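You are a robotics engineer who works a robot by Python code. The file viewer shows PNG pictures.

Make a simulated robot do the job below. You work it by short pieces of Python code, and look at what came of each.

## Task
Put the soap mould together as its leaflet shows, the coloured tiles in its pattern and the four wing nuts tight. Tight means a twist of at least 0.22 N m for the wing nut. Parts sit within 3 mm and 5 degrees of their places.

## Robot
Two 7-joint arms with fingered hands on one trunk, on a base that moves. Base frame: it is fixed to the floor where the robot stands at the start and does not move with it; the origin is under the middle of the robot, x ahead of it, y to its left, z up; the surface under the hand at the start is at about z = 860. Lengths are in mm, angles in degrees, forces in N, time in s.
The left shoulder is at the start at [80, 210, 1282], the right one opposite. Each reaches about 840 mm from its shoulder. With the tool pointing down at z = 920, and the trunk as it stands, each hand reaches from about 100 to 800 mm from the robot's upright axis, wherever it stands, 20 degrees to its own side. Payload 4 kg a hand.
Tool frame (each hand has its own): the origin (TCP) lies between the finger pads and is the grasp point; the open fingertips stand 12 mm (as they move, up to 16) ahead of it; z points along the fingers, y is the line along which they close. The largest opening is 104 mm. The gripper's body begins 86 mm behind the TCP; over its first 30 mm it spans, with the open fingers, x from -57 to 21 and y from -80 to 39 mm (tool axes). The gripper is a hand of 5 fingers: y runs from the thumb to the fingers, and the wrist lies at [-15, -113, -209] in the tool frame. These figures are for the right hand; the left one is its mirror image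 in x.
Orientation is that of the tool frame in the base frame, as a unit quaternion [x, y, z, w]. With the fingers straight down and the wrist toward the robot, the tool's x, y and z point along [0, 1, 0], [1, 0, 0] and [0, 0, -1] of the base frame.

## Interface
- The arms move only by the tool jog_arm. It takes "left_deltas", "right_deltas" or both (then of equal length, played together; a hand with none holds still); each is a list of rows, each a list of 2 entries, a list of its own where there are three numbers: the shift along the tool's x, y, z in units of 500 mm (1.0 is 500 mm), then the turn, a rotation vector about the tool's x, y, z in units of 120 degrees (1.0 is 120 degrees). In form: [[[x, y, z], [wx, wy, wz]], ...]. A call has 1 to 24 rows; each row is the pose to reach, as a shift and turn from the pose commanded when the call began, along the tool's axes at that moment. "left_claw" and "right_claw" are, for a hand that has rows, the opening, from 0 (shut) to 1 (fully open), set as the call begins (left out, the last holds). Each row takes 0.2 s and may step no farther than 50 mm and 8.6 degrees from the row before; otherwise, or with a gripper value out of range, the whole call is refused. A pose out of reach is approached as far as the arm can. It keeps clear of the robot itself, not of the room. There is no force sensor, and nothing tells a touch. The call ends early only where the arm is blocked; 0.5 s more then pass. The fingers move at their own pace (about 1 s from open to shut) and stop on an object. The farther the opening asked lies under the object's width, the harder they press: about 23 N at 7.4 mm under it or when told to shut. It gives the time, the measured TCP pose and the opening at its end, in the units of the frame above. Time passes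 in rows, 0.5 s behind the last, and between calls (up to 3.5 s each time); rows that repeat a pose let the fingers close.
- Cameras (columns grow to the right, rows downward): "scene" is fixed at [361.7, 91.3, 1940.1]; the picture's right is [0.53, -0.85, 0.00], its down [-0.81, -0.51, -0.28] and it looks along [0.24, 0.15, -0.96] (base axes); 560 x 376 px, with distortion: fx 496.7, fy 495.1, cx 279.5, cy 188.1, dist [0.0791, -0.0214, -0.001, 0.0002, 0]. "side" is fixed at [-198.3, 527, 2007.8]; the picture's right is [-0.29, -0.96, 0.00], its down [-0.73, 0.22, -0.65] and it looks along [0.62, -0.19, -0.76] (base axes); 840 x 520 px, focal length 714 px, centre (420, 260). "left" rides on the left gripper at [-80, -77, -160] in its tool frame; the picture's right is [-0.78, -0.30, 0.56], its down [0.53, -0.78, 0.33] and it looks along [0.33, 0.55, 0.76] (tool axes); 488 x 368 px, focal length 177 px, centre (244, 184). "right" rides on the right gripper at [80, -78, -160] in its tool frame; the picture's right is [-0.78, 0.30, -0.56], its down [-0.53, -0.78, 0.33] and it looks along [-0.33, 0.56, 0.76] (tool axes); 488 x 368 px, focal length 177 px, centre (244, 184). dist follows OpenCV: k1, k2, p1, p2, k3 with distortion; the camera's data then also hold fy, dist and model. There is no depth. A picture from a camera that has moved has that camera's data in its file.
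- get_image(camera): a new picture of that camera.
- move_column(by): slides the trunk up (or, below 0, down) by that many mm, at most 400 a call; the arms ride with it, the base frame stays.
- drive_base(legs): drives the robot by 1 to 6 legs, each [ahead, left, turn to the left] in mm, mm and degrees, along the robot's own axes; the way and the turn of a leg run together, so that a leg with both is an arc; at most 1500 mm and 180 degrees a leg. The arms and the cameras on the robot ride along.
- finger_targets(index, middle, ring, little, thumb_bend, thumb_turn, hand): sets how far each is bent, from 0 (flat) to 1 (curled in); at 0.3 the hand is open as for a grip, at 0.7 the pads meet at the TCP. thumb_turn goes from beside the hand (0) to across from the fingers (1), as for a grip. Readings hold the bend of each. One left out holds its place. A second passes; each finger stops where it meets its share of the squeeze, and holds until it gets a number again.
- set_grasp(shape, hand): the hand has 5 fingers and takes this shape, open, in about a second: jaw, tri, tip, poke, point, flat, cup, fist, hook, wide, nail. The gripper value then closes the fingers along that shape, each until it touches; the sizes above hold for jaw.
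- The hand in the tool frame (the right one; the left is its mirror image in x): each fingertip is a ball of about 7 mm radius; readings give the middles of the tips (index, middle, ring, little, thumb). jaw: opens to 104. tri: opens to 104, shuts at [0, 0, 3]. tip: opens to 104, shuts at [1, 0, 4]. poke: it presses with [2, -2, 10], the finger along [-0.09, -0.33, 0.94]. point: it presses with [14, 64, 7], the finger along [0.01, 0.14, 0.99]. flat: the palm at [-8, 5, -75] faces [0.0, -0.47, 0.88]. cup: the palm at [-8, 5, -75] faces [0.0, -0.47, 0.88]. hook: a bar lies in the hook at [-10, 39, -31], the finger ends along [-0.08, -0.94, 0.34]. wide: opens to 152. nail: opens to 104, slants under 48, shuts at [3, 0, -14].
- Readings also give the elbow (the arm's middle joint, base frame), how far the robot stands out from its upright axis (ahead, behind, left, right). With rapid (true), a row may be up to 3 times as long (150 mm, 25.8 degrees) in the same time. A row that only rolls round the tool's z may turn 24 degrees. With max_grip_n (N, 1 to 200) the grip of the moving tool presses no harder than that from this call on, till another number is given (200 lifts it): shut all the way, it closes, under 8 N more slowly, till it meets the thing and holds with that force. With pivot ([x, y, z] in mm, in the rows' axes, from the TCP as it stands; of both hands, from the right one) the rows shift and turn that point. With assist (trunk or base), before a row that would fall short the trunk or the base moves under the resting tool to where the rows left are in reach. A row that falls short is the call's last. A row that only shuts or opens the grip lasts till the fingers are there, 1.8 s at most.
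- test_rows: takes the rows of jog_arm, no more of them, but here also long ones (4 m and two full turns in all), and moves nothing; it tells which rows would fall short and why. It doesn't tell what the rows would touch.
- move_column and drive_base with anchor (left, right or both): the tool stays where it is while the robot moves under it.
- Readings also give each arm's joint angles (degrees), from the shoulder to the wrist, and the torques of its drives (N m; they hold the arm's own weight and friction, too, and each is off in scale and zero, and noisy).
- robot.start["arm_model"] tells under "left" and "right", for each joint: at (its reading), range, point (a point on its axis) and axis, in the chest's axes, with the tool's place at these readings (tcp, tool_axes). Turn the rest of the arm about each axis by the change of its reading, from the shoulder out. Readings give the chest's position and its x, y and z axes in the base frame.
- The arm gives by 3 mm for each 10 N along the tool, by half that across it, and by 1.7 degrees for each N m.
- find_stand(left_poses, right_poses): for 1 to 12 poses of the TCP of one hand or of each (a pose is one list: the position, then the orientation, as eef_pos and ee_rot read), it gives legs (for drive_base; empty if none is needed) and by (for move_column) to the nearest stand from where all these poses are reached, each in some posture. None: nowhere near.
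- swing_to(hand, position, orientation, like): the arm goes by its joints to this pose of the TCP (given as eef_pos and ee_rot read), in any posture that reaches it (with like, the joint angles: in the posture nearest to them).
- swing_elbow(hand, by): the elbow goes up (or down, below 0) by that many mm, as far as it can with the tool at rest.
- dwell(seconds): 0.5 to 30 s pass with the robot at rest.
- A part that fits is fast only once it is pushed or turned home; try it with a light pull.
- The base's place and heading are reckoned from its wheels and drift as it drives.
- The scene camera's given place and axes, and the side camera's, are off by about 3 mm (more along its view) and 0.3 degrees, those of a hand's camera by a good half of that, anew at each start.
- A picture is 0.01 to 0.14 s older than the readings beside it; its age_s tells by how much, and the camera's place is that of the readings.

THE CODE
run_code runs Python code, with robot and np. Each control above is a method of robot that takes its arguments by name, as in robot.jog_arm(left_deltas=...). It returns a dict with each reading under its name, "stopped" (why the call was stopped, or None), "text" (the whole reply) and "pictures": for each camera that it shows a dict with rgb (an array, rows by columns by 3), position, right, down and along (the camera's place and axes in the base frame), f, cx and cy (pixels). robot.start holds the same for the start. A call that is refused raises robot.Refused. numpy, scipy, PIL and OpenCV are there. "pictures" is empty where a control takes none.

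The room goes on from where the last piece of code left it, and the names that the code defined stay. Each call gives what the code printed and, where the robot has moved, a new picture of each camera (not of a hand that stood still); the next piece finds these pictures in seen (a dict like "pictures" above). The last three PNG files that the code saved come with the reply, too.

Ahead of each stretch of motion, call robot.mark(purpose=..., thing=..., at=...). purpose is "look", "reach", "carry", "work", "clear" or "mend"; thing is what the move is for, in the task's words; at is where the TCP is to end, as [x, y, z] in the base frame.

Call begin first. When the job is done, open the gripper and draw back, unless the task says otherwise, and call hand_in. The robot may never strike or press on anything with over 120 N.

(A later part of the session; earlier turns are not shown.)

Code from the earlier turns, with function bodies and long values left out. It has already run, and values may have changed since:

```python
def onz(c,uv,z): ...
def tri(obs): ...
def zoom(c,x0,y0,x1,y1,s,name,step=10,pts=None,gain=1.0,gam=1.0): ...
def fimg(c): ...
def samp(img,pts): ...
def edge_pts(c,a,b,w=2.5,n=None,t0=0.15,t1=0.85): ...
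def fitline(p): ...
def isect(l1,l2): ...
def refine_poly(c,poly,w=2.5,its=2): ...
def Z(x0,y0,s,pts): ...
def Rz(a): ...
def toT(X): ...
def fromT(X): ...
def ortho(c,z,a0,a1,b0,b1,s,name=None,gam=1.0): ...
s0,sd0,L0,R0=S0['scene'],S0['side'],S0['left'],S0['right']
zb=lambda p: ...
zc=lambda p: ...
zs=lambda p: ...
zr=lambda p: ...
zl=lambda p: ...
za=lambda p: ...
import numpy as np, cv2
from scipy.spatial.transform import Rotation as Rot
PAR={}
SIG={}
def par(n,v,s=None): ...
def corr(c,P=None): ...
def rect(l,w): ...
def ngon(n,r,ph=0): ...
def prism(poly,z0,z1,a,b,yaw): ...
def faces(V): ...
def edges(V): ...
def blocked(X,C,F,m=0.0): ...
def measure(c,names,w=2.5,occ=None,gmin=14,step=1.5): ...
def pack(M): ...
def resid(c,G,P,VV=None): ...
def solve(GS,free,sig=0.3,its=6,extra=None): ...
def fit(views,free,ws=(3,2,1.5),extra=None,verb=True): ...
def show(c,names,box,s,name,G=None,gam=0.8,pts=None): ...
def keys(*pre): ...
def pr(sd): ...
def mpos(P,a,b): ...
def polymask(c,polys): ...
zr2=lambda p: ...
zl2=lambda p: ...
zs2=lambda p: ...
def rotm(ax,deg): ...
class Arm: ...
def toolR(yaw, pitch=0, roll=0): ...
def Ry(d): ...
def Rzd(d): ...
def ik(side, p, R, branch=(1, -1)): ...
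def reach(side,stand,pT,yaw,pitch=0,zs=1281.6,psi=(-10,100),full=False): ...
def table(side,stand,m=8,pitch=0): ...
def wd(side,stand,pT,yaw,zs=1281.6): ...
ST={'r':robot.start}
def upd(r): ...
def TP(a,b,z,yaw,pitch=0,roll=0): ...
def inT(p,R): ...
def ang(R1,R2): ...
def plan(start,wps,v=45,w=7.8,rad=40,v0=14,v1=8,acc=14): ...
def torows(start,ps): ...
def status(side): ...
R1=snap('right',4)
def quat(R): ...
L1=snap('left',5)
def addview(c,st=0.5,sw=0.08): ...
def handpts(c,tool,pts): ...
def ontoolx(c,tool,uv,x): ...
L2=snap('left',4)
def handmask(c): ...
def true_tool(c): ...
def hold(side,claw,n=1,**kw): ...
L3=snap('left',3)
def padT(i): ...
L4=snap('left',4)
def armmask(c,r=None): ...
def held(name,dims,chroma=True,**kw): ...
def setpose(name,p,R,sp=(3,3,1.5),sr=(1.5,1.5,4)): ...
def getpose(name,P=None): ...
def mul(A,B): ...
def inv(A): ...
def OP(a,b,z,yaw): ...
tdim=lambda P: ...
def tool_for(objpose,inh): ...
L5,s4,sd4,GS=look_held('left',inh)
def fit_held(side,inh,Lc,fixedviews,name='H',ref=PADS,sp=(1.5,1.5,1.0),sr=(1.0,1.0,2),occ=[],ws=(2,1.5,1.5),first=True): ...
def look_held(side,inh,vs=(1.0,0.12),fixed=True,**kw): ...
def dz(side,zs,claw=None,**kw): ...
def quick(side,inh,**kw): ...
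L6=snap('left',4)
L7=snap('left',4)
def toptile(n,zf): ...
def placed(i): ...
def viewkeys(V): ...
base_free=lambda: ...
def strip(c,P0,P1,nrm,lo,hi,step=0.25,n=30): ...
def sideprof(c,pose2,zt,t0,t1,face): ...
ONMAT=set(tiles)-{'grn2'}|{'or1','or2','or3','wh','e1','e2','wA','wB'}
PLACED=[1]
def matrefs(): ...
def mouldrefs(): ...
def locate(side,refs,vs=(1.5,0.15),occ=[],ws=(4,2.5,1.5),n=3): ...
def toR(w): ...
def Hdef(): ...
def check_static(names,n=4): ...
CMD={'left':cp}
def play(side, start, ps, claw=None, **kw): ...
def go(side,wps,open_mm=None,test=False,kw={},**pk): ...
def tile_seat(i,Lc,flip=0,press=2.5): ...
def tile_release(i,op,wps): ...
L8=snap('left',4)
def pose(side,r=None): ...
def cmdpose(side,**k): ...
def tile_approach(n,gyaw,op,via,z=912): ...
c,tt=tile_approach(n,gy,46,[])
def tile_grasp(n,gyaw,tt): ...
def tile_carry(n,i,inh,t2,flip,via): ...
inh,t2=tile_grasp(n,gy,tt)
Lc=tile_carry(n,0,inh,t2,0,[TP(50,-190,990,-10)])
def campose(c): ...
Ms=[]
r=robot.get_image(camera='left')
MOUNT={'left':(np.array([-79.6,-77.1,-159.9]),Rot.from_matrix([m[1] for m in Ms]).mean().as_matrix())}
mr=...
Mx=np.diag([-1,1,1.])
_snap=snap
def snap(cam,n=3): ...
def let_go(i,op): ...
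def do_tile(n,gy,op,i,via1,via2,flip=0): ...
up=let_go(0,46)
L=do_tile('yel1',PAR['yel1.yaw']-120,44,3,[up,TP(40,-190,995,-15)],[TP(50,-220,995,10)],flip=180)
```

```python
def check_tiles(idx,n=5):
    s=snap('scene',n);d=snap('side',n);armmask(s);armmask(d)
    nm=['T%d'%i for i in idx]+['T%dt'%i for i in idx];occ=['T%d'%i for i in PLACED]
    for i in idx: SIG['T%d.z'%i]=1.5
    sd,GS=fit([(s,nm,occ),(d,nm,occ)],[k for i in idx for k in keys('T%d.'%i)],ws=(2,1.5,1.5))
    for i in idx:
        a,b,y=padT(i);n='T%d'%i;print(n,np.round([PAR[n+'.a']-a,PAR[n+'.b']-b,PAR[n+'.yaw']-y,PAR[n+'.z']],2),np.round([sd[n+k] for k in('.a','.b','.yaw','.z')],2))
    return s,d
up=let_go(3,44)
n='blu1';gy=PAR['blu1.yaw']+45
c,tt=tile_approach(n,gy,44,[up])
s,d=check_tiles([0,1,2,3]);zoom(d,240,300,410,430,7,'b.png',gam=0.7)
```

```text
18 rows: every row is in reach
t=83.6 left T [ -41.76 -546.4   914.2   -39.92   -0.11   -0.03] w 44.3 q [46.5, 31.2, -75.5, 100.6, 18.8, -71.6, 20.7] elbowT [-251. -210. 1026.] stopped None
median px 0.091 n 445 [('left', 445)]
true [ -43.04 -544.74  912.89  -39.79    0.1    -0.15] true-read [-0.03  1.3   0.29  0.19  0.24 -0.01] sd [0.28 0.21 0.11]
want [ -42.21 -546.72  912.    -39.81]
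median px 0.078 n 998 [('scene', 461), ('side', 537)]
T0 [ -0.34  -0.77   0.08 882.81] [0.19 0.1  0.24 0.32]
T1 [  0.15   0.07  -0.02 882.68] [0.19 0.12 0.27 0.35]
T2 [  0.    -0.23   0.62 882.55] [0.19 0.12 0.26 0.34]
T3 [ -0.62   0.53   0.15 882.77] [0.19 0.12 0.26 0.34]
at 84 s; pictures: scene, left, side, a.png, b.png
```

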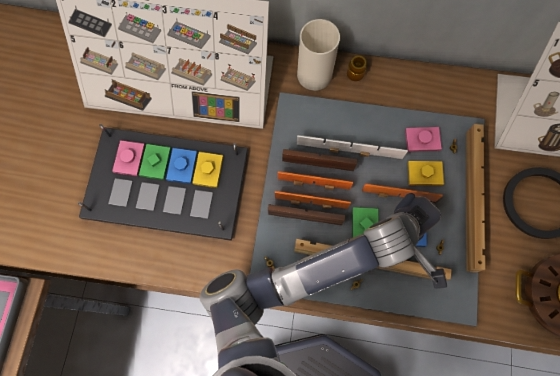

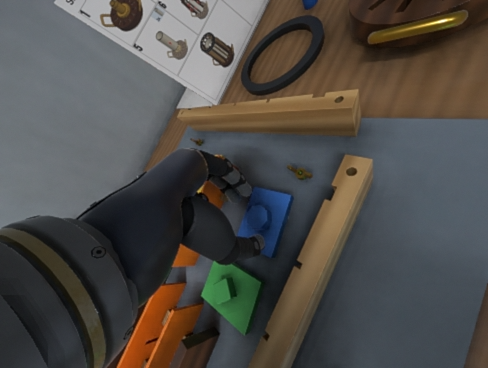

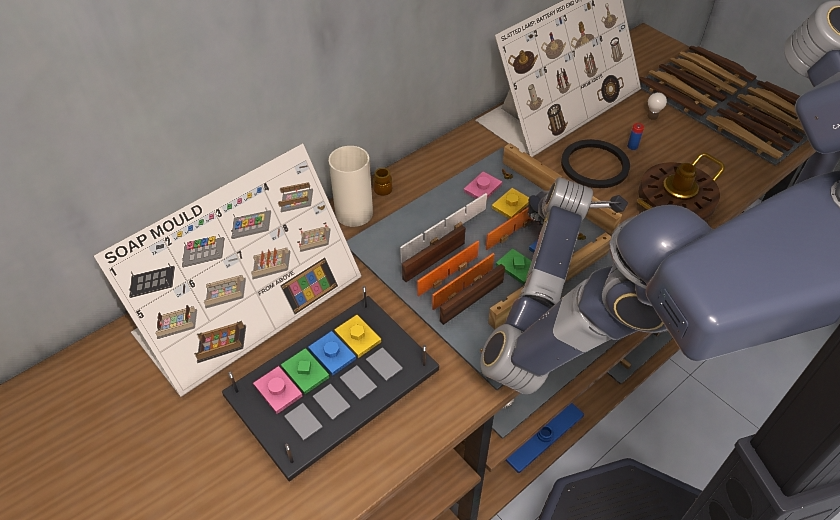

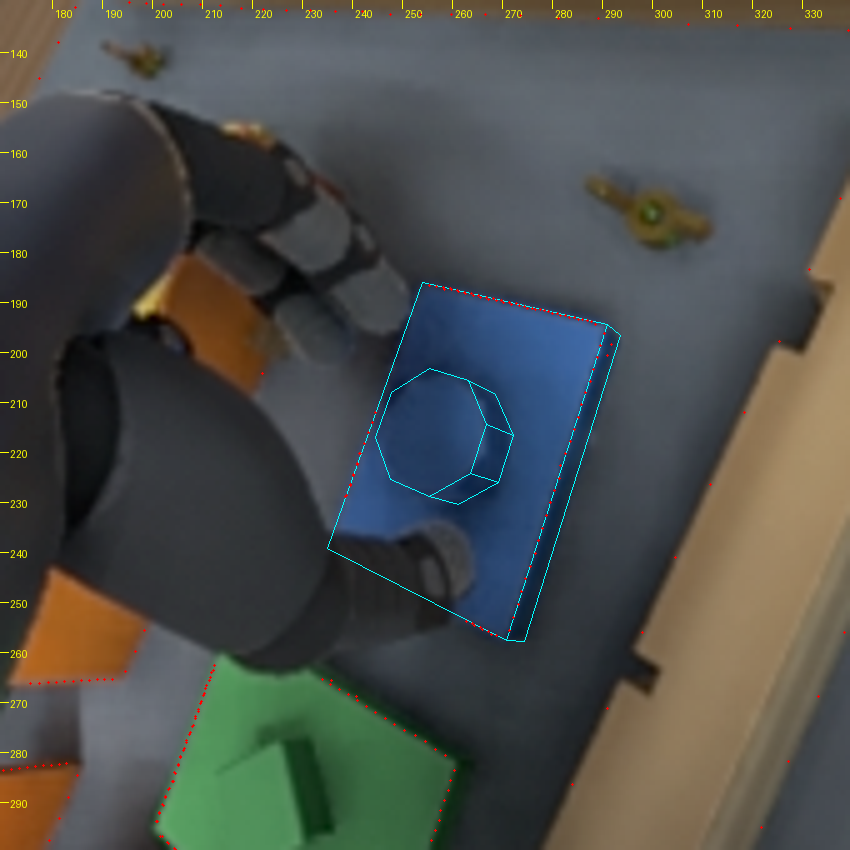

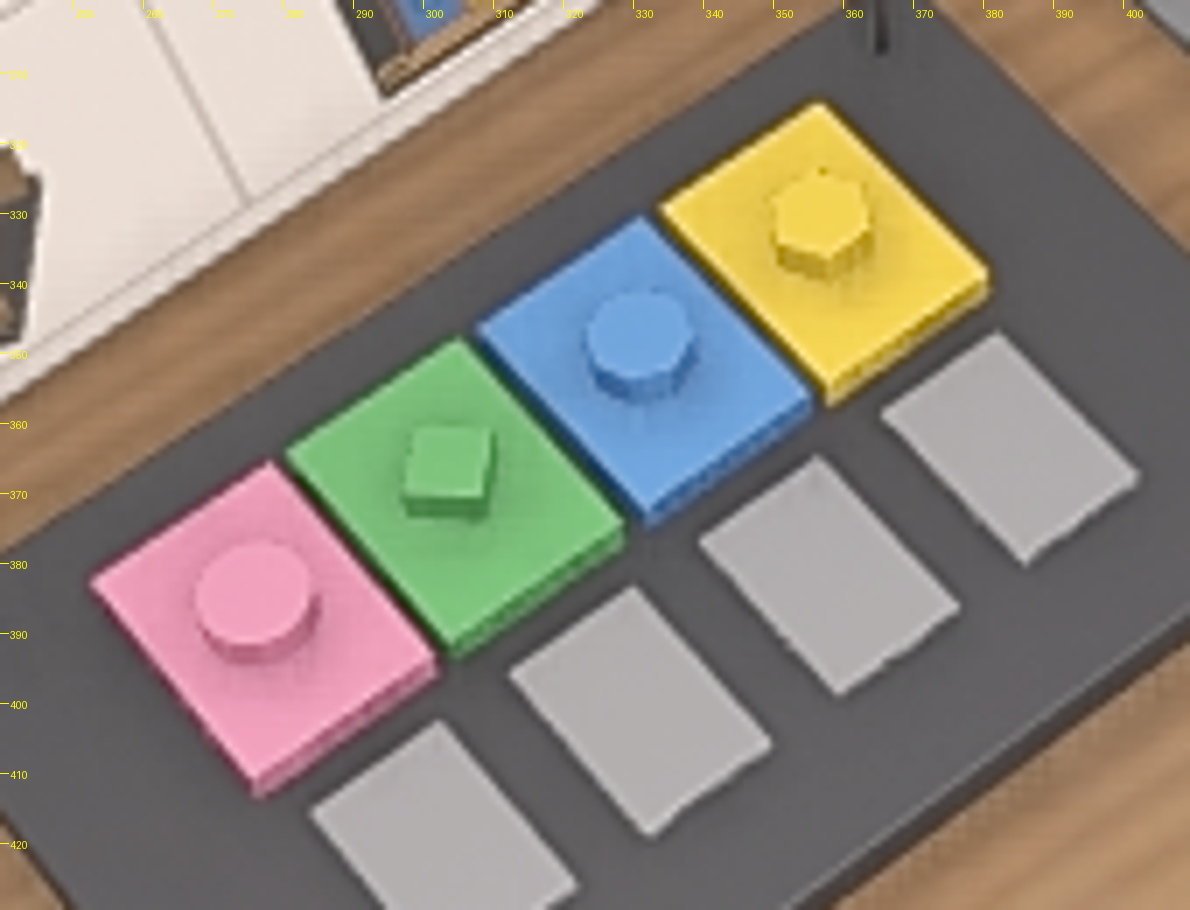

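```python
CLOSE={'wA_r':c}
def rest_tile(n,gy,tt,i,via2,flip=0):
    inh,t2=tile_grasp(n,gy,tt)
    assert 13<ST['r']['left_grip_width']<30
    Lc=tile_carry(n,i,inh,t2,flip,via2)
    a,b,y=padT(i)
    assert abs(PAR['H.a']-a)<5 and abs(PAR['H.b']-b)<5 and abs(PAR['H.ra'])<3 and abs(PAR['H.rb'])<3 and abs((PAR['H.yaw']+90)%180-90)<6
    return tile_seat(i,Lc,flip=flip,press=3)[0]
L=rest_tile(n,gy,tt,4,[])
```

```text
t=86.2 left T [ -40.63 -548.31  892.2   -39.92   -0.11   -0.03] w 22.5 q [46.8, 29.3, -76.5, 97.6, 17.1, -68.0, 20.0] elbowT [-262. -213. 1018.] stopped None
[[-9.5, 18.6, 3.6], [9.5, 17.5, 3.7], [25.4, -7.0, -57.4], [36.5, -8.4, -64.3], [-1.7, -18.0, 3.4]]
median px 0.08 n 343 [('left', 343)]
true [ -41.45 -547.78  891.89  -39.75    0.12   -0.14] true-read [ 0.39  0.71 -0.61  0.08  0.16 -0.05] sd [0.26 0.21 0.1 ]
tile moved [ 2.33 -2.59  3.32]
20 rows: every row is in reach
t=90.6 left T [-49.38  87.62 920.6   41.79   0.09  -0.07] w 20.0 q [90.7, 27.9, -20.7, 84.2, 12.2, -73.2, -3.0] elbowT [-343. -172. 1007.] stopped None
median px 0.173 n 164 [('left', 93), ('scene', 13), ('side', 58)]
H.a=-48.79(-0.1,s0.1)  H.b=88.41(-1.4,s0.2)  H.z=903.28(+0.5,s0.3)  H.ra=-1.35(-1.4,s0.6)  H.rb=-0.75(-0.8,s0.5)  H.yaw=-0.28(-0.4,s0.3)
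tool true [-50.37  88.48 919.6   41.92   0.11   0.18] read [-49.68  87.76 919.7   41.91   0.05   0.05]
pad [-47.73  88.2   -0.03]
t=92.2 left T [-48.37  85.43 903.7   41.79  -0.22   0.87] w 19.5 q [90.3, 26.3, -20.9, 82.7, 10.9, -69.8, -3.3] elbowT [-342. -180. 1003.] stopped None
aim [-49.18  88.03 900.94  42.16  -0.35   0.98] cmd [-48.28  86.43 901.13  41.96  -0.45   0.81]
median px 0.082 n 165 [('left', 86), ('scene', 18), ('side', 61)]
H.a=-47.58(-0.2,s0.1)  H.b=87.85(+0.2,s0.2)  H.z=888.00(+1.2,s0.3)  H.ra=-0.62(-0.2,s0.5)  H.rb=-1.77(-1.2,s0.5)  H.yaw=-0.51(-0.2,s0.3)
tool true [-48.9   87.51 903.18  41.85  -0.05   1.06] read [-48.22  86.38 902.49  41.94  -0.24   0.97]
pad (np.float64(-47.73002130137048), np.float64(88.1958360962003), -0.03000322141789238)
at 92 s; pictures: scene, left, side, a.png, c.png, b.png
```

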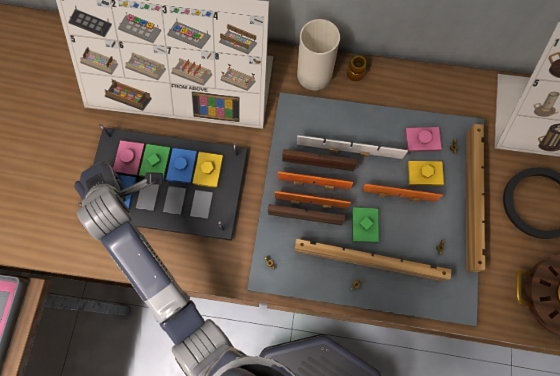

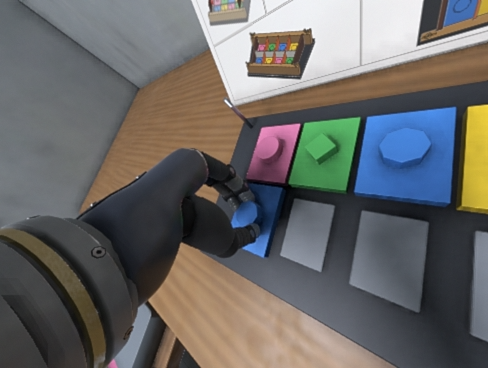

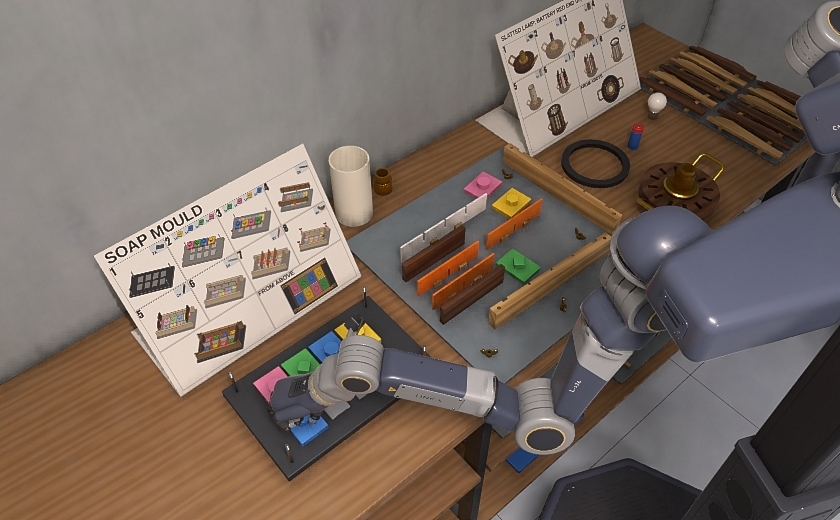

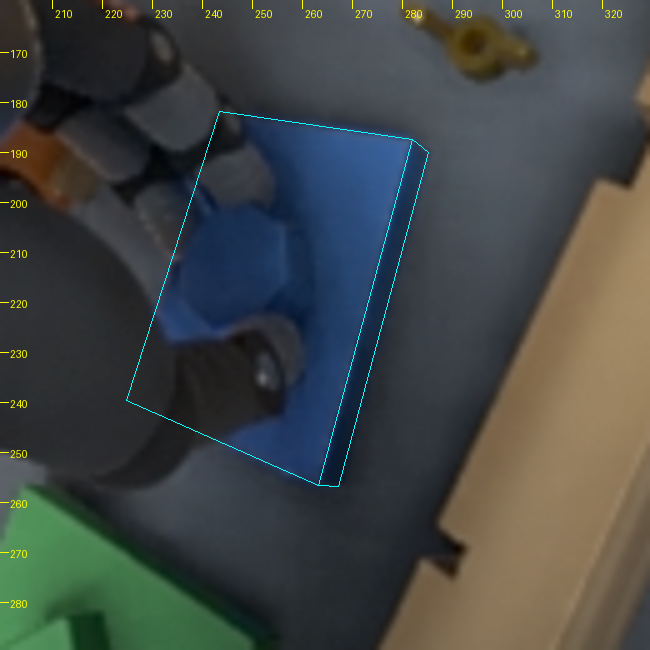

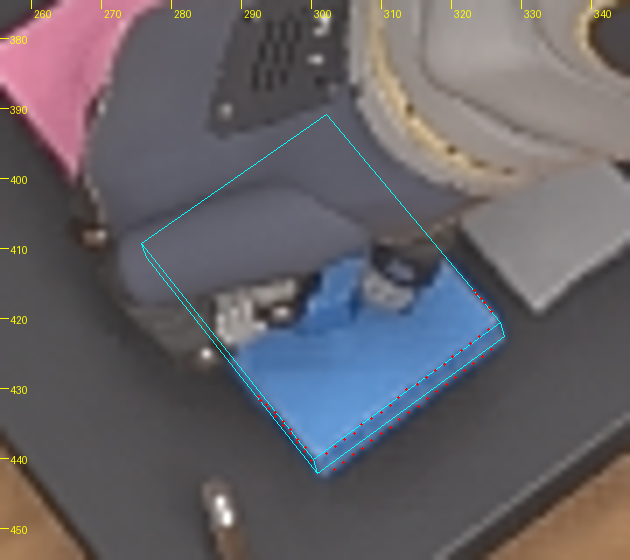

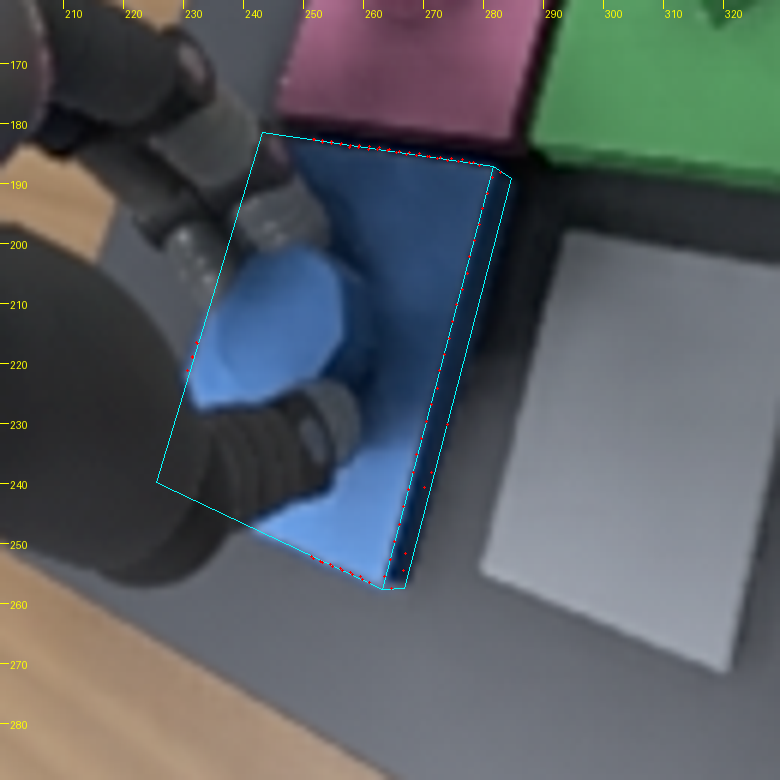

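```python
up=let_go(4,44)
n='yel2';gy=PAR['yel2.yaw']
c,tt=tile_approach(n,gy,42,[up]);CLOSE['yel2']=c
s,d=check_tiles([4])
assert np.linalg.norm(inT(*tt)[:3]-[PAR[n+'.a'],PAR[n+'.b'],912])<5 and PAR['T4.z']<883.6
L=rest_tile(n,gy,tt,5,[])
```

```text
22 rows: every row is in reach
t=98.6 left T [ 100.34 -573.95  911.1   -82.54   -0.11    0.02] w 42.3 q [20.0, 54.5, -41.9, 46.2, 62.7, -68.9, -55.2] elbowT [-146. -288. 1094.] stopped None
median px 0.1 n 377 [('left', 377)]
true [  99.47 -571.48  910.45  -82.42   -0.13   -0.35] true-read [-1.89  1.9  -1.86  0.14 -0.03 -0.3 ] sd [0.25 0.26 0.11]
want [  99.51 -573.6   912.    -82.59]
median px 0.063 n 291 [('scene', 129), ('side', 162)]
T4 [ -0.43  -0.14  -0.06 882.84] [0.16 0.09 0.22 0.29]
t=101.4 left T [  99.19 -575.85  893.8   -82.65    0.05    0.34] w 16.7 q [19.0, 53.8, -41.9, 44.1, 62.3, -67.0, -56.6] elbowT [-152. -292. 1092.] stopped None
[[-10.8, 12.4, 3.9], [10.7, 15.0, 4.1], [24.6, -7.1, -61.0], [36.5, -8.4, -67.1], [-0.8, -18.7, 1.6]]
median px 0.116 n 225 [('left', 225)]
true [  98.64 -573.55  893.82  -82.46    0.08    0.2 ] true-read [-0.26 -0.14 -0.81  0.06 -0.02 -0.26] sd [0.24 0.27 0.12]
tile moved [1.59 1.44 5.49]
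20 rows: every row is in reach
t=105.9 left T [-45.05  26.09 921.9   -5.36  -0.06   0.1 ] w 15.9 q [91.6, 30.3, -17.3, 80.6, 38.8, -86.6, -50.7] elbowT [-337. -158. 1014.] stopped None
median px 0.258 n 158 [('left', 113), ('scene', 30), ('side', 15)]
H.a=-49.05(-1.9,s0.2)  H.b=29.53(+0.5,s0.2)  H.z=903.56(+0.9,s0.4)  H.ra=-0.33(-0.3,s0.6)  H.rb=-2.41(-2.2,s0.5)  H.yaw=-1.61(-1.8,s0.2)
tool true [-46.43  26.35 921.4   -5.18   0.08   0.1 ] read [-45.44  25.64 920.6   -5.26  -0.05   0.14]
pad [-47.76  28.2   -0.03]
t=107.6 left T [-46.01  23.13 905.3   -3.96  -1.32   0.41] w 16.8 q [90.9, 29.1, -17.7, 79.4, 36.7, -84.4, -50.0] elbowT [-338. -165. 1010.] stopped None
aim [-44.59  25.04 902.36  -3.6   -1.38   0.26] cmd [-45.12  24.18 902.69  -3.81  -1.45   0.17]
median px 0.128 n 164 [('left', 109), ('scene', 25), ('side', 30)]
H.a=-48.32(+0.9,s0.1)  H.b=28.86(+1.8,s0.2)  H.z=887.84(+0.9,s0.4)  H.ra=1.14(+1.3,s0.6)  H.rb=-1.52(-0.5,s0.6)  H.yaw=-0.60(-0.3,s0.3)
tool true [-46.04  23.93 904.69  -3.85  -1.35   0.26] read [-44.5   23.05 904.8   -3.99  -1.46   0.19]
pad (np.float64(-47.76144059993136), np.float64(28.19584432263688), -0.03000322141789238)
at 108 s; pictures: scene, left, side, a.png, c.png, b.png
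```

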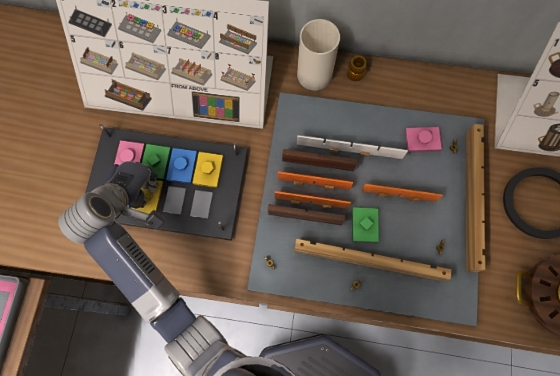

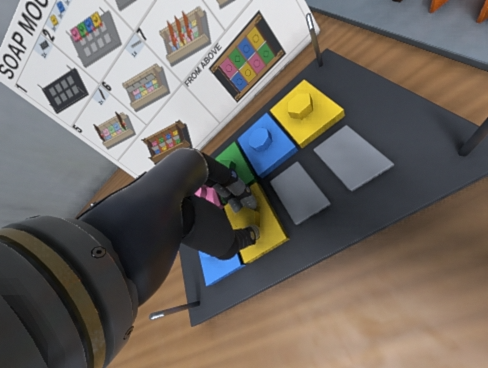

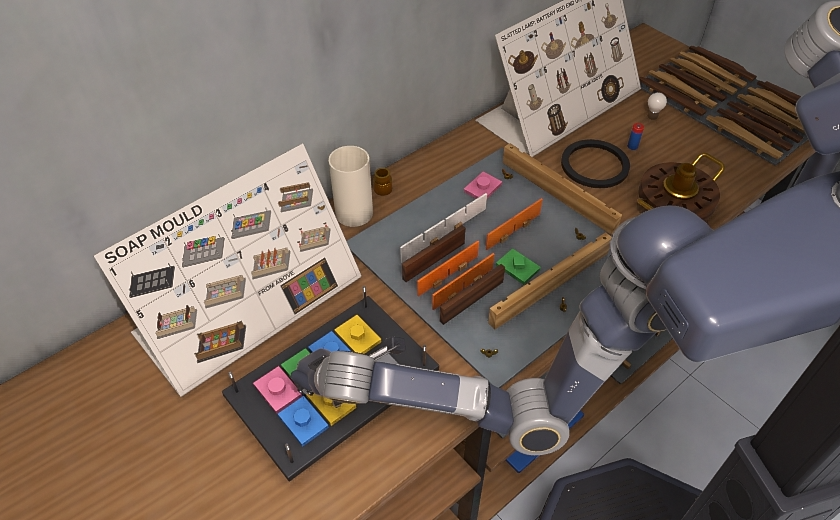

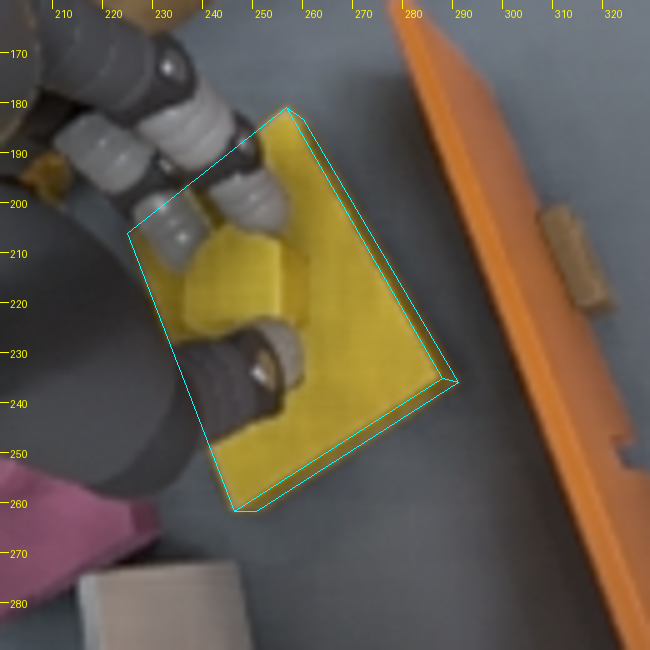

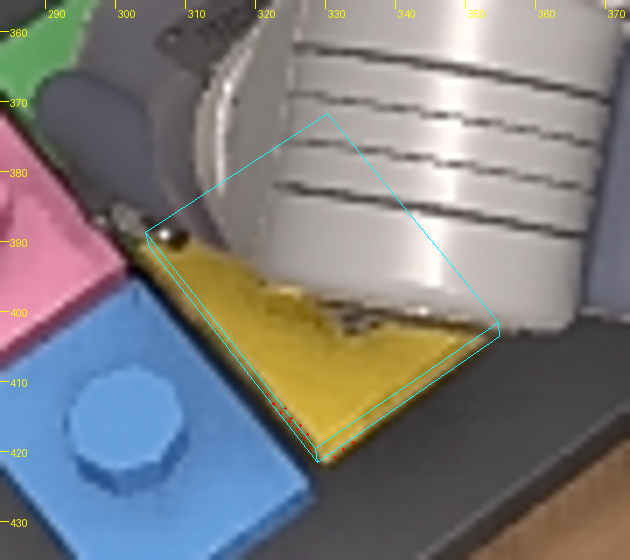

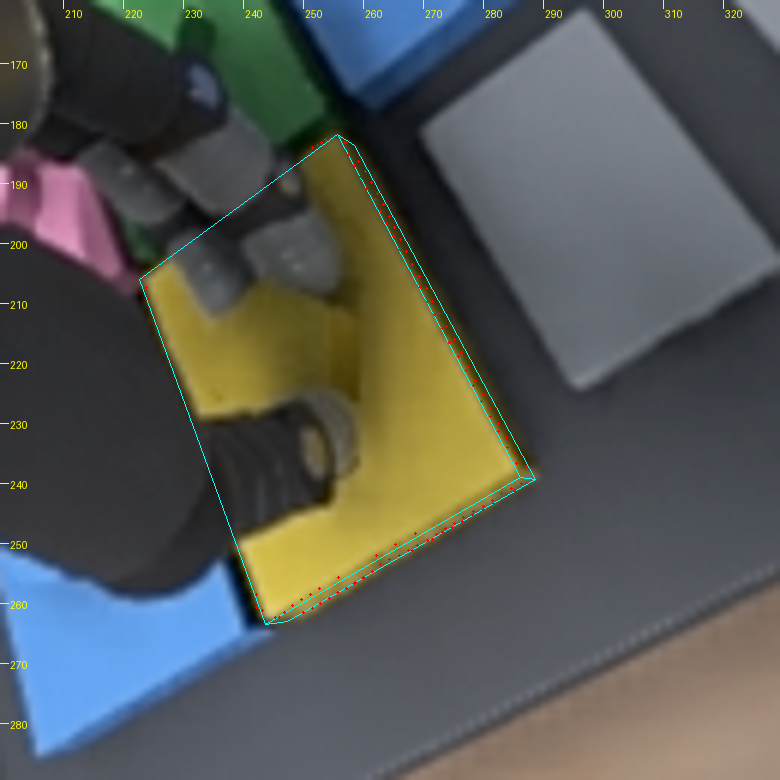

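```python
up=let_go(5,42)
n='pink2';gy=-20
c,tt=tile_approach(n,gy,46,[up]);CLOSE['pink2']=c
s,d=check_tiles([4,5])
assert np.linalg.norm(inT(*tt)[:3]-[PAR[n+'.a'],PAR[n+'.b'],912])<5 and PAR['T5.z']<883.6
L=rest_tile(n,gy,tt,6,[])
```

```text
20 rows: every row is in reach
t=113.6 left T [ 179.7  -564.73  912.    -19.94    0.09   -0.21] w 46.4 q [12.7, 53.7, -38.5, 46.4, 17.6, -57.4, 21.2] elbowT [-153. -318. 1091.] stopped None
median px 0.092 n 178 [('left', 178)]
true [ 179.67 -561.51  910.84  -19.82    0.14   -0.08] true-read [ 0.48  2.   -0.99  0.21  0.07  0.03] sd [0.47 0.36 0.18]
want [ 180.17 -562.58  912.    -20.  ]
median px 0.08 n 536 [('scene', 239), ('side', 297)]
T4 [ -0.38  -0.39  -0.06 882.72] [0.16 0.1  0.23 0.31]
T5 [ -0.84   0.49   0.02 883.39] [0.16 0.11 0.24 0.31]
t=116.1 left T [ 179.79 -564.01  893.9   -19.94    0.09   -0.21] w 25.2 q [12.0, 52.9, -38.5, 43.9, 17.1, -54.5, 21.3] elbowT [-152. -323. 1085.] stopped None
[[-8.2, 16.6, 4.4], [8.3, 16.6, 3.4], [24.8, -7.3, -55.9], [35.7, -7.7, -63.1], [0.3, -21.8, 2.4]]
median px 0.133 n 56 [('left', 56)]
true [ 182.08 -563.09  886.29  -20.03    0.02   -0.28] true-read [ 3.74 -0.11 -6.57 -0.03 -0.03 -0.14] sd [0.53 0.35 0.54]
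tile moved [-3.07 -0.88 -0.22]
19 rows: every row is in reach
t=120.4 left T [-47.48 -27.38 912.7   59.85  -0.1   -0.2 ] w 19.1 q [72.9, 13.7, -19.6, 100.8, -13.6, -81.5, 29.2] elbowT [-353. -243.  987.] stopped None
median px 0.143 n 148 [('left', 95), ('scene', 0), ('side', 53)]
H.a=-48.94(+0.1,s0.1)  H.b=-27.15(+3.6,s0.2)  H.z=897.23(-5.0,s0.3)  H.ra=-1.81(-1.8,s0.5)  H.rb=-0.98(-1.5,s0.5)  H.yaw=-3.97(-4.1,s0.3)
tool true [-48.42 -25.73 913.45  60.08  -0.19  -0.09] read [-46.64 -27.14 913.77  59.91   0.02  -0.12]
pad [-47.79 -31.8   -0.03]
t=121.9 left T [-46.57 -32.57 904.1   63.51  -0.4    1.32] w 18.9 q [70.8, 12.8, -20.5, 99.3, -18.4, -80.8, 35.3] elbowT [-356. -249.  985.] stopped None
aim [-47.18 -30.65 900.84  64.01  -0.85   0.94] cmd [-46.05 -31.76 901.58  63.85  -0.65   1.03]
median px 0.195 n 161 [('left', 84), ('scene', 0), ('side', 77)]
H.a=-46.79(+0.0,s0.1)  H.b=-31.91(+0.1,s0.2)  H.z=887.11(-0.8,s0.3)  H.ra=-0.82(-0.5,s0.5)  H.rb=-1.97(-1.1,s0.5)  H.yaw=-0.09(+0.4,s0.3)
tool true [-46.3  -30.93 904.2   63.56  -0.45   1.3 ] read [-46.3  -31.77 904.82  63.47  -0.36   1.28]
pad (np.float64(-47.79285989849225), np.float64(-31.804147450926543), -0.03000322141789238)
at 122 s; pictures: scene, left, side, a.png, c.png, b.png
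```

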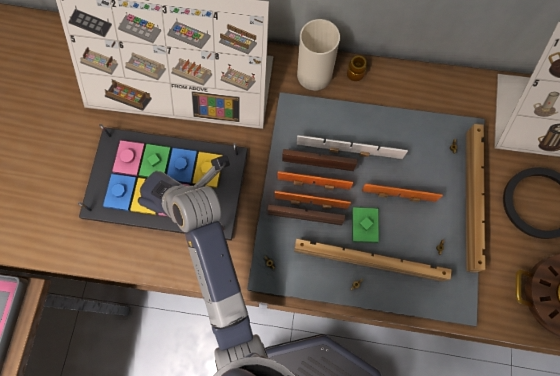

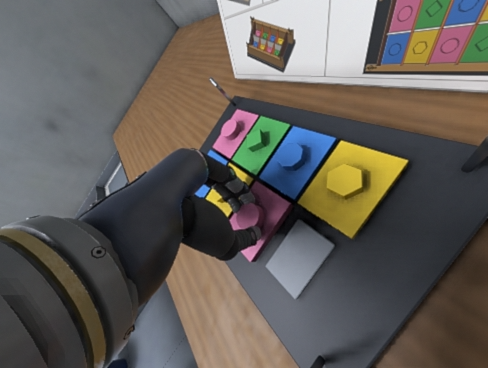

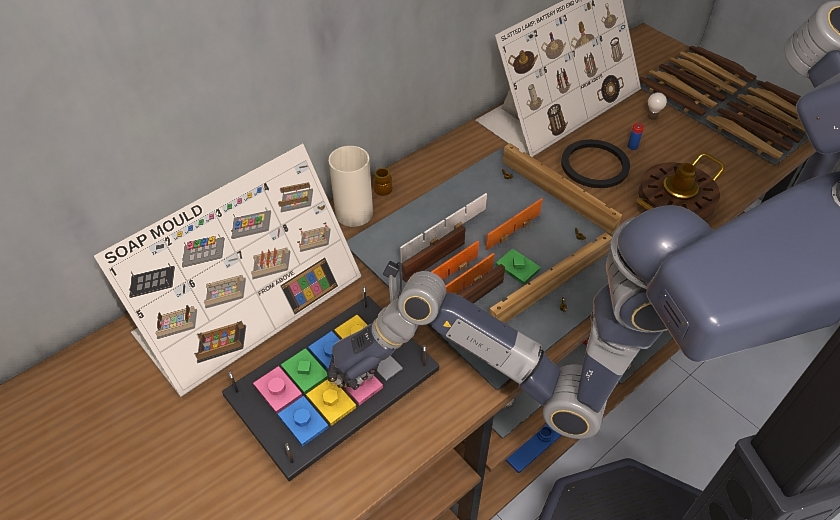

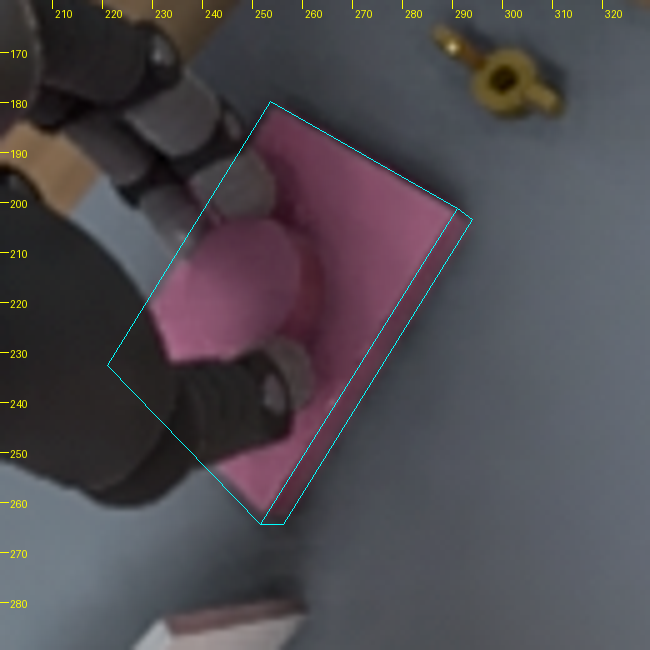

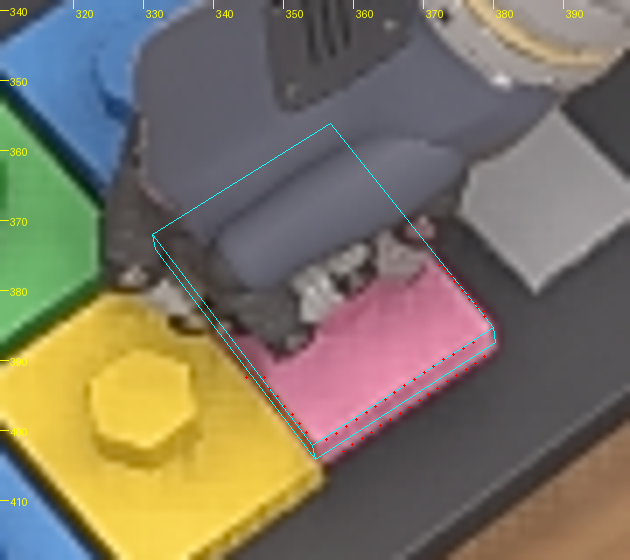

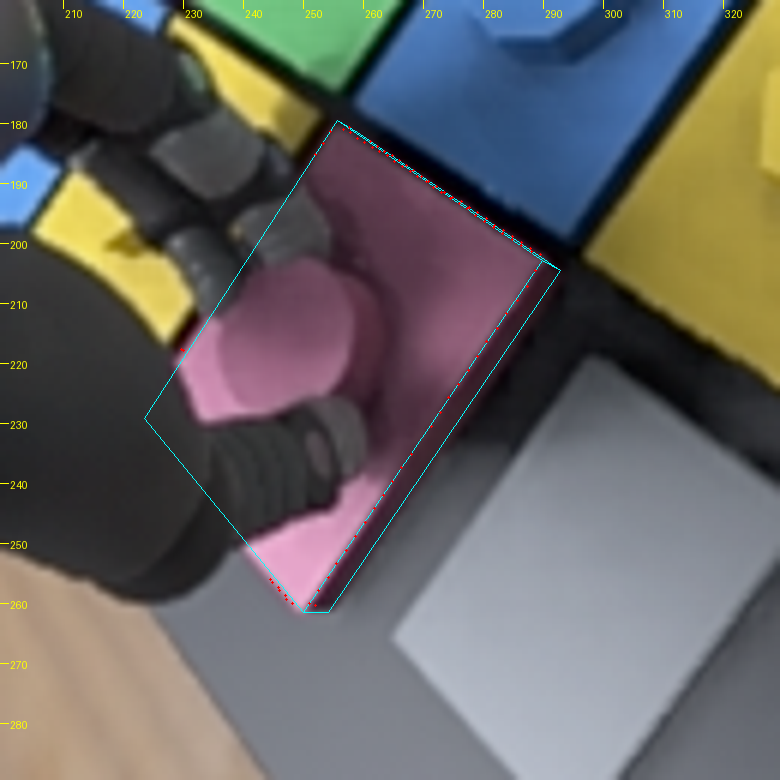

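```python
up=let_go(6,44)
n='grn1';gy=PAR['grn1.yaw']+45
robot.mark(purpose='reach',thing='green tile',at=list(fromT([PAR[n+'.a'],PAR[n+'.b'],893])))
go('left',[up,TP(-40,-300,992,gy)],open_mm=37,v0=10,rad=35,v1=14)
r=upd(robot.swing_elbow(hand='left',by=70));status('left')
c,tt=tile_approach(n,gy,37,[]);CLOSE['grn1']=c
s,d=check_tiles([4,5,6]);print(inT(*cmdpose('left')[0]),inT(*CMD['left']))
```

```text
t=126.2 left T [ -40.82 -301.47  994.1    51.44    0.22    0.14] w 38.2 q [18.2, 17.1, -16.4, 115.5, -34.2, -115.2, 53.7] elbowT [-313. -289.  987.] stopped None
t=128.9 left T [ -40.1  -300.58  993.7    51.33    0.1    -0.06] w 38.2 q [-55.5, 43.8, 78.6, 115.5, -66.2, -82.8, 26.8] elbowT [-363. -494. 1060.] stopped None
8 rows: every row is in reach
t=131.5 left T [ -38.94 -453.64  913.3    51.33    0.1    -0.06] w 38.2 q [-68.7, 42.3, 76.1, 91.0, -74.3, -82.6, 62.7] elbowT [-409. -486. 1057.] stopped None
median px 0.083 n 417 [('left', 417)]
true [ -38.28 -453.3   913.12   51.56    0.18    0.24] true-read [0.32 0.32 0.2  0.27 0.13 0.28] sd [0.29 0.18 0.13]
want [ -38.65 -453.16  912.     51.19]
median px 0.082 n 794 [('scene', 366), ('side', 428)]
T4 [ -0.37  -0.39  -0.04 882.7 ] [0.16 0.1  0.23 0.31]
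T5 [ -0.84   0.53   0.02 883.39] [0.16 0.11 0.24 0.32]
T6 [  0.17   0.44   0.09 883.05] [0.17 0.11 0.26 0.33]
[ -38.43 -453.58  911.88   51.25    0.02   -0.1 ] [ -38.65 -453.16  912.     51.19    0.     -0.  ]
at 132 s; pictures: scene, left, side, a.png
```

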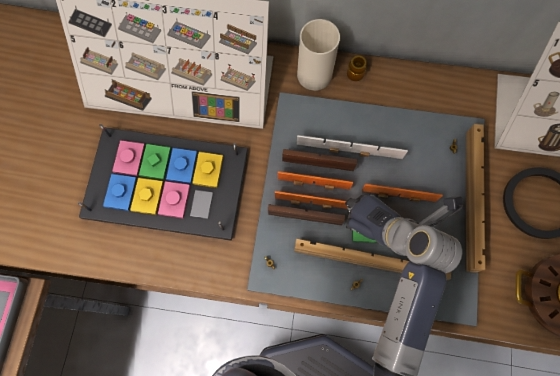

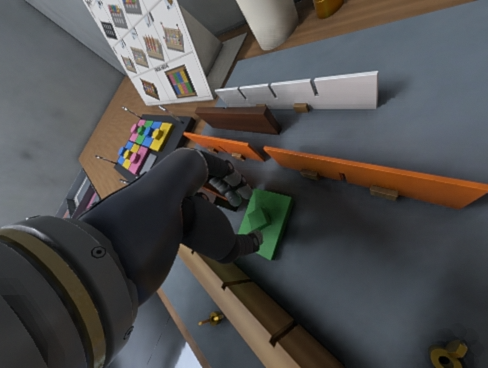

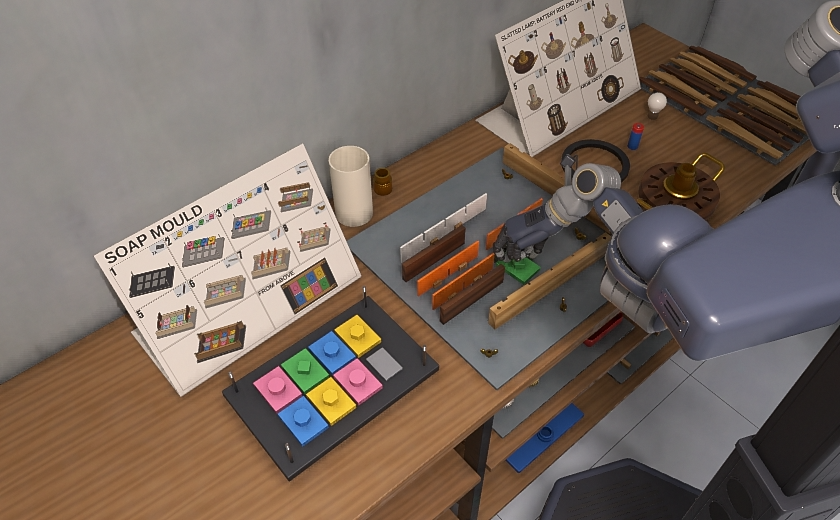

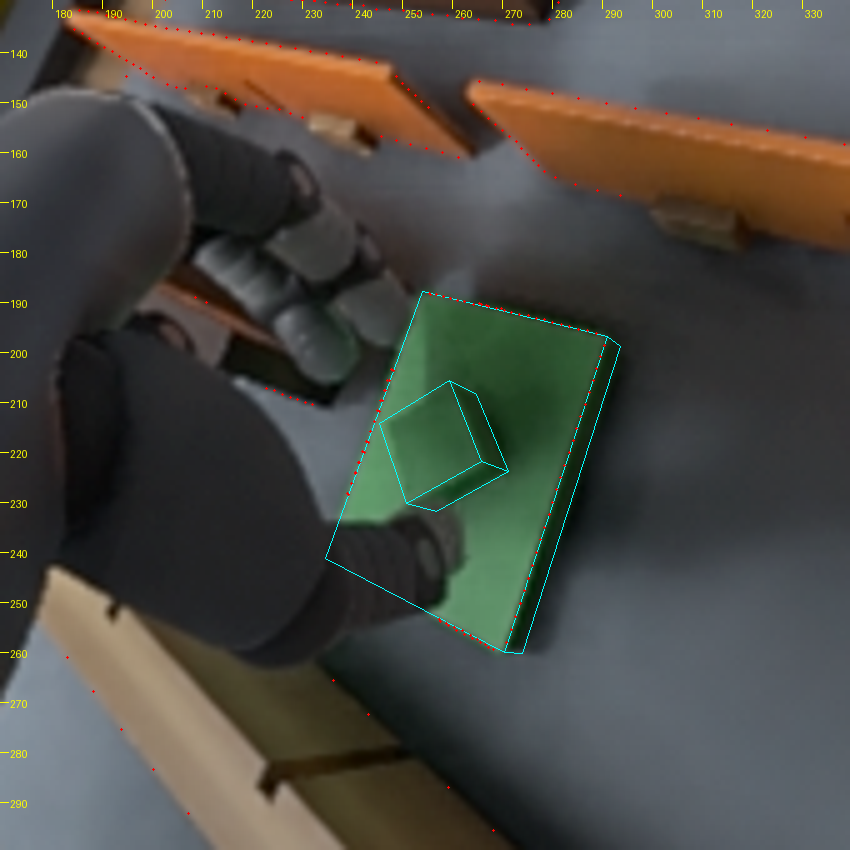

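```python
def tile_grasp(n,gyaw,tt):
    g=TP(PAR[n+'.a'],PAR[n+'.b'],892.6,gyaw)
    play('left',tt,plan(tt,[g],v=8,v0=7,v1=4,w=2))
    hold('left',0);status('left');print(ST['r']['left_fingertips'])
    ONMAT.discard(n)
    c,t2=locate('left',matrefs(),occ=[n])
    if np.linalg.norm(t2[0]-g[0])>3: 
        print('poor fix; using the aim');t2=g
        return mul(inv(t2),OP(PAR[n+'.a'],PAR[n+'.b'],PAR['z.mat']+5,PAR[n+'.yaw'])),t2
    old=[PAR[n+k] for k in('.a','.b','.yaw')]
    fit([(c,[n,n+'t'],list(ONMAT))],[n+'.a',n+'.b',n+'.yaw'],ws=(4,3,2,1.5),verb=False);print('tile moved',np.array([PAR[n+k] for k in('.a','.b','.yaw')])-old)
    inh=mul(inv(t2),OP(PAR[n+'.a'],PAR[n+'.b'],PAR['z.mat']+5,PAR[n+'.yaw']))
    show(c,[n+'t'],(200,160,330,290),5,'a.png')
    return inh,t2
L=rest_tile(n,gy,tt,7,[])
```

```text
t=134.1 left T [ -39.12 -451.81  891.6    50.99   -0.16   -0.04] w 17.7 q [-69.6, 40.9, 78.5, 89.0, -73.4, -80.0, 64.6] elbowT [-414. -479. 1053.] stopped None
[[-7.8, 13.6, 4.0], [8.4, 13.5, 3.8], [25.5, -6.8, -57.0], [36.7, -7.7, -62.9], [-0.7, -18.0, 2.8]]
median px 0.097 n 327 [('left', 327)]
true [ -38.45 -452.17  891.97   51.05    0.04    0.31] true-read [-0.86  0.45 -0.    0.11  0.01  0.27] sd [0.31 0.17 0.13]
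tile moved [-0.4  -0.11  1.17]
14 rows: every row is in reach
t=138.2 left T [-46.64 -91.42 919.9   43.66   0.07   0.09] w 14.2 q [-17.3, 30.5, 88.2, 109.6, -23.1, -71.7, -14.0] elbowT [-280. -401. 1023.] stopped None
median px 0.106 n 158 [('left', 95), ('scene', 6), ('side', 57)]
H.a=-47.94(+1.2,s0.1)  H.b=-93.17(-1.6,s0.2)  H.z=904.34(+1.1,s0.3)  H.ra=-1.83(-1.5,s0.5)  H.rb=-1.88(-1.7,s0.6)  H.yaw=-0.64(-0.8,s0.3)
tool true [-48.44 -90.46 920.13  43.88   0.25  -0.05] read [-47.42 -91.29 920.04  43.63   0.11  -0.03]
pad [-47.82 -91.8   -0.03]
t=139.5 left T [-47.26 -91.59 902.    44.24  -0.84   1.  ] w 14.1 q [-19.6, 29.1, 89.9, 107.0, -24.2, -68.3, -11.6] elbowT [-290. -399. 1019.] stopped None
aim [-48.04 -89.4  900.45  44.49  -0.89   1.04] cmd [-46.69 -89.72 900.2   44.27  -1.13   1.1 ]
median px 0.128 n 151 [('left', 96), ('scene', 5), ('side', 50)]
H.a=-47.25(-0.1,s0.1)  H.b=-92.15(+0.1,s0.2)  H.z=887.66(+0.5,s0.3)  H.ra=-0.23(+0.6,s0.5)  H.rb=-1.54(-0.7,s0.6)  H.yaw=-0.95(-0.7,s0.3)
tool true [-47.41 -89.84 903.03  44.29  -0.82   0.92] read [-45.73 -90.63 902.96  44.06  -0.86   0.94]
pad (np.float64(-47.82427919705314), np.float64(-91.80413922448996), -0.03000322141789238)
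at 140 s; pictures: scene, left, side, a.png, c.png, b.png
```

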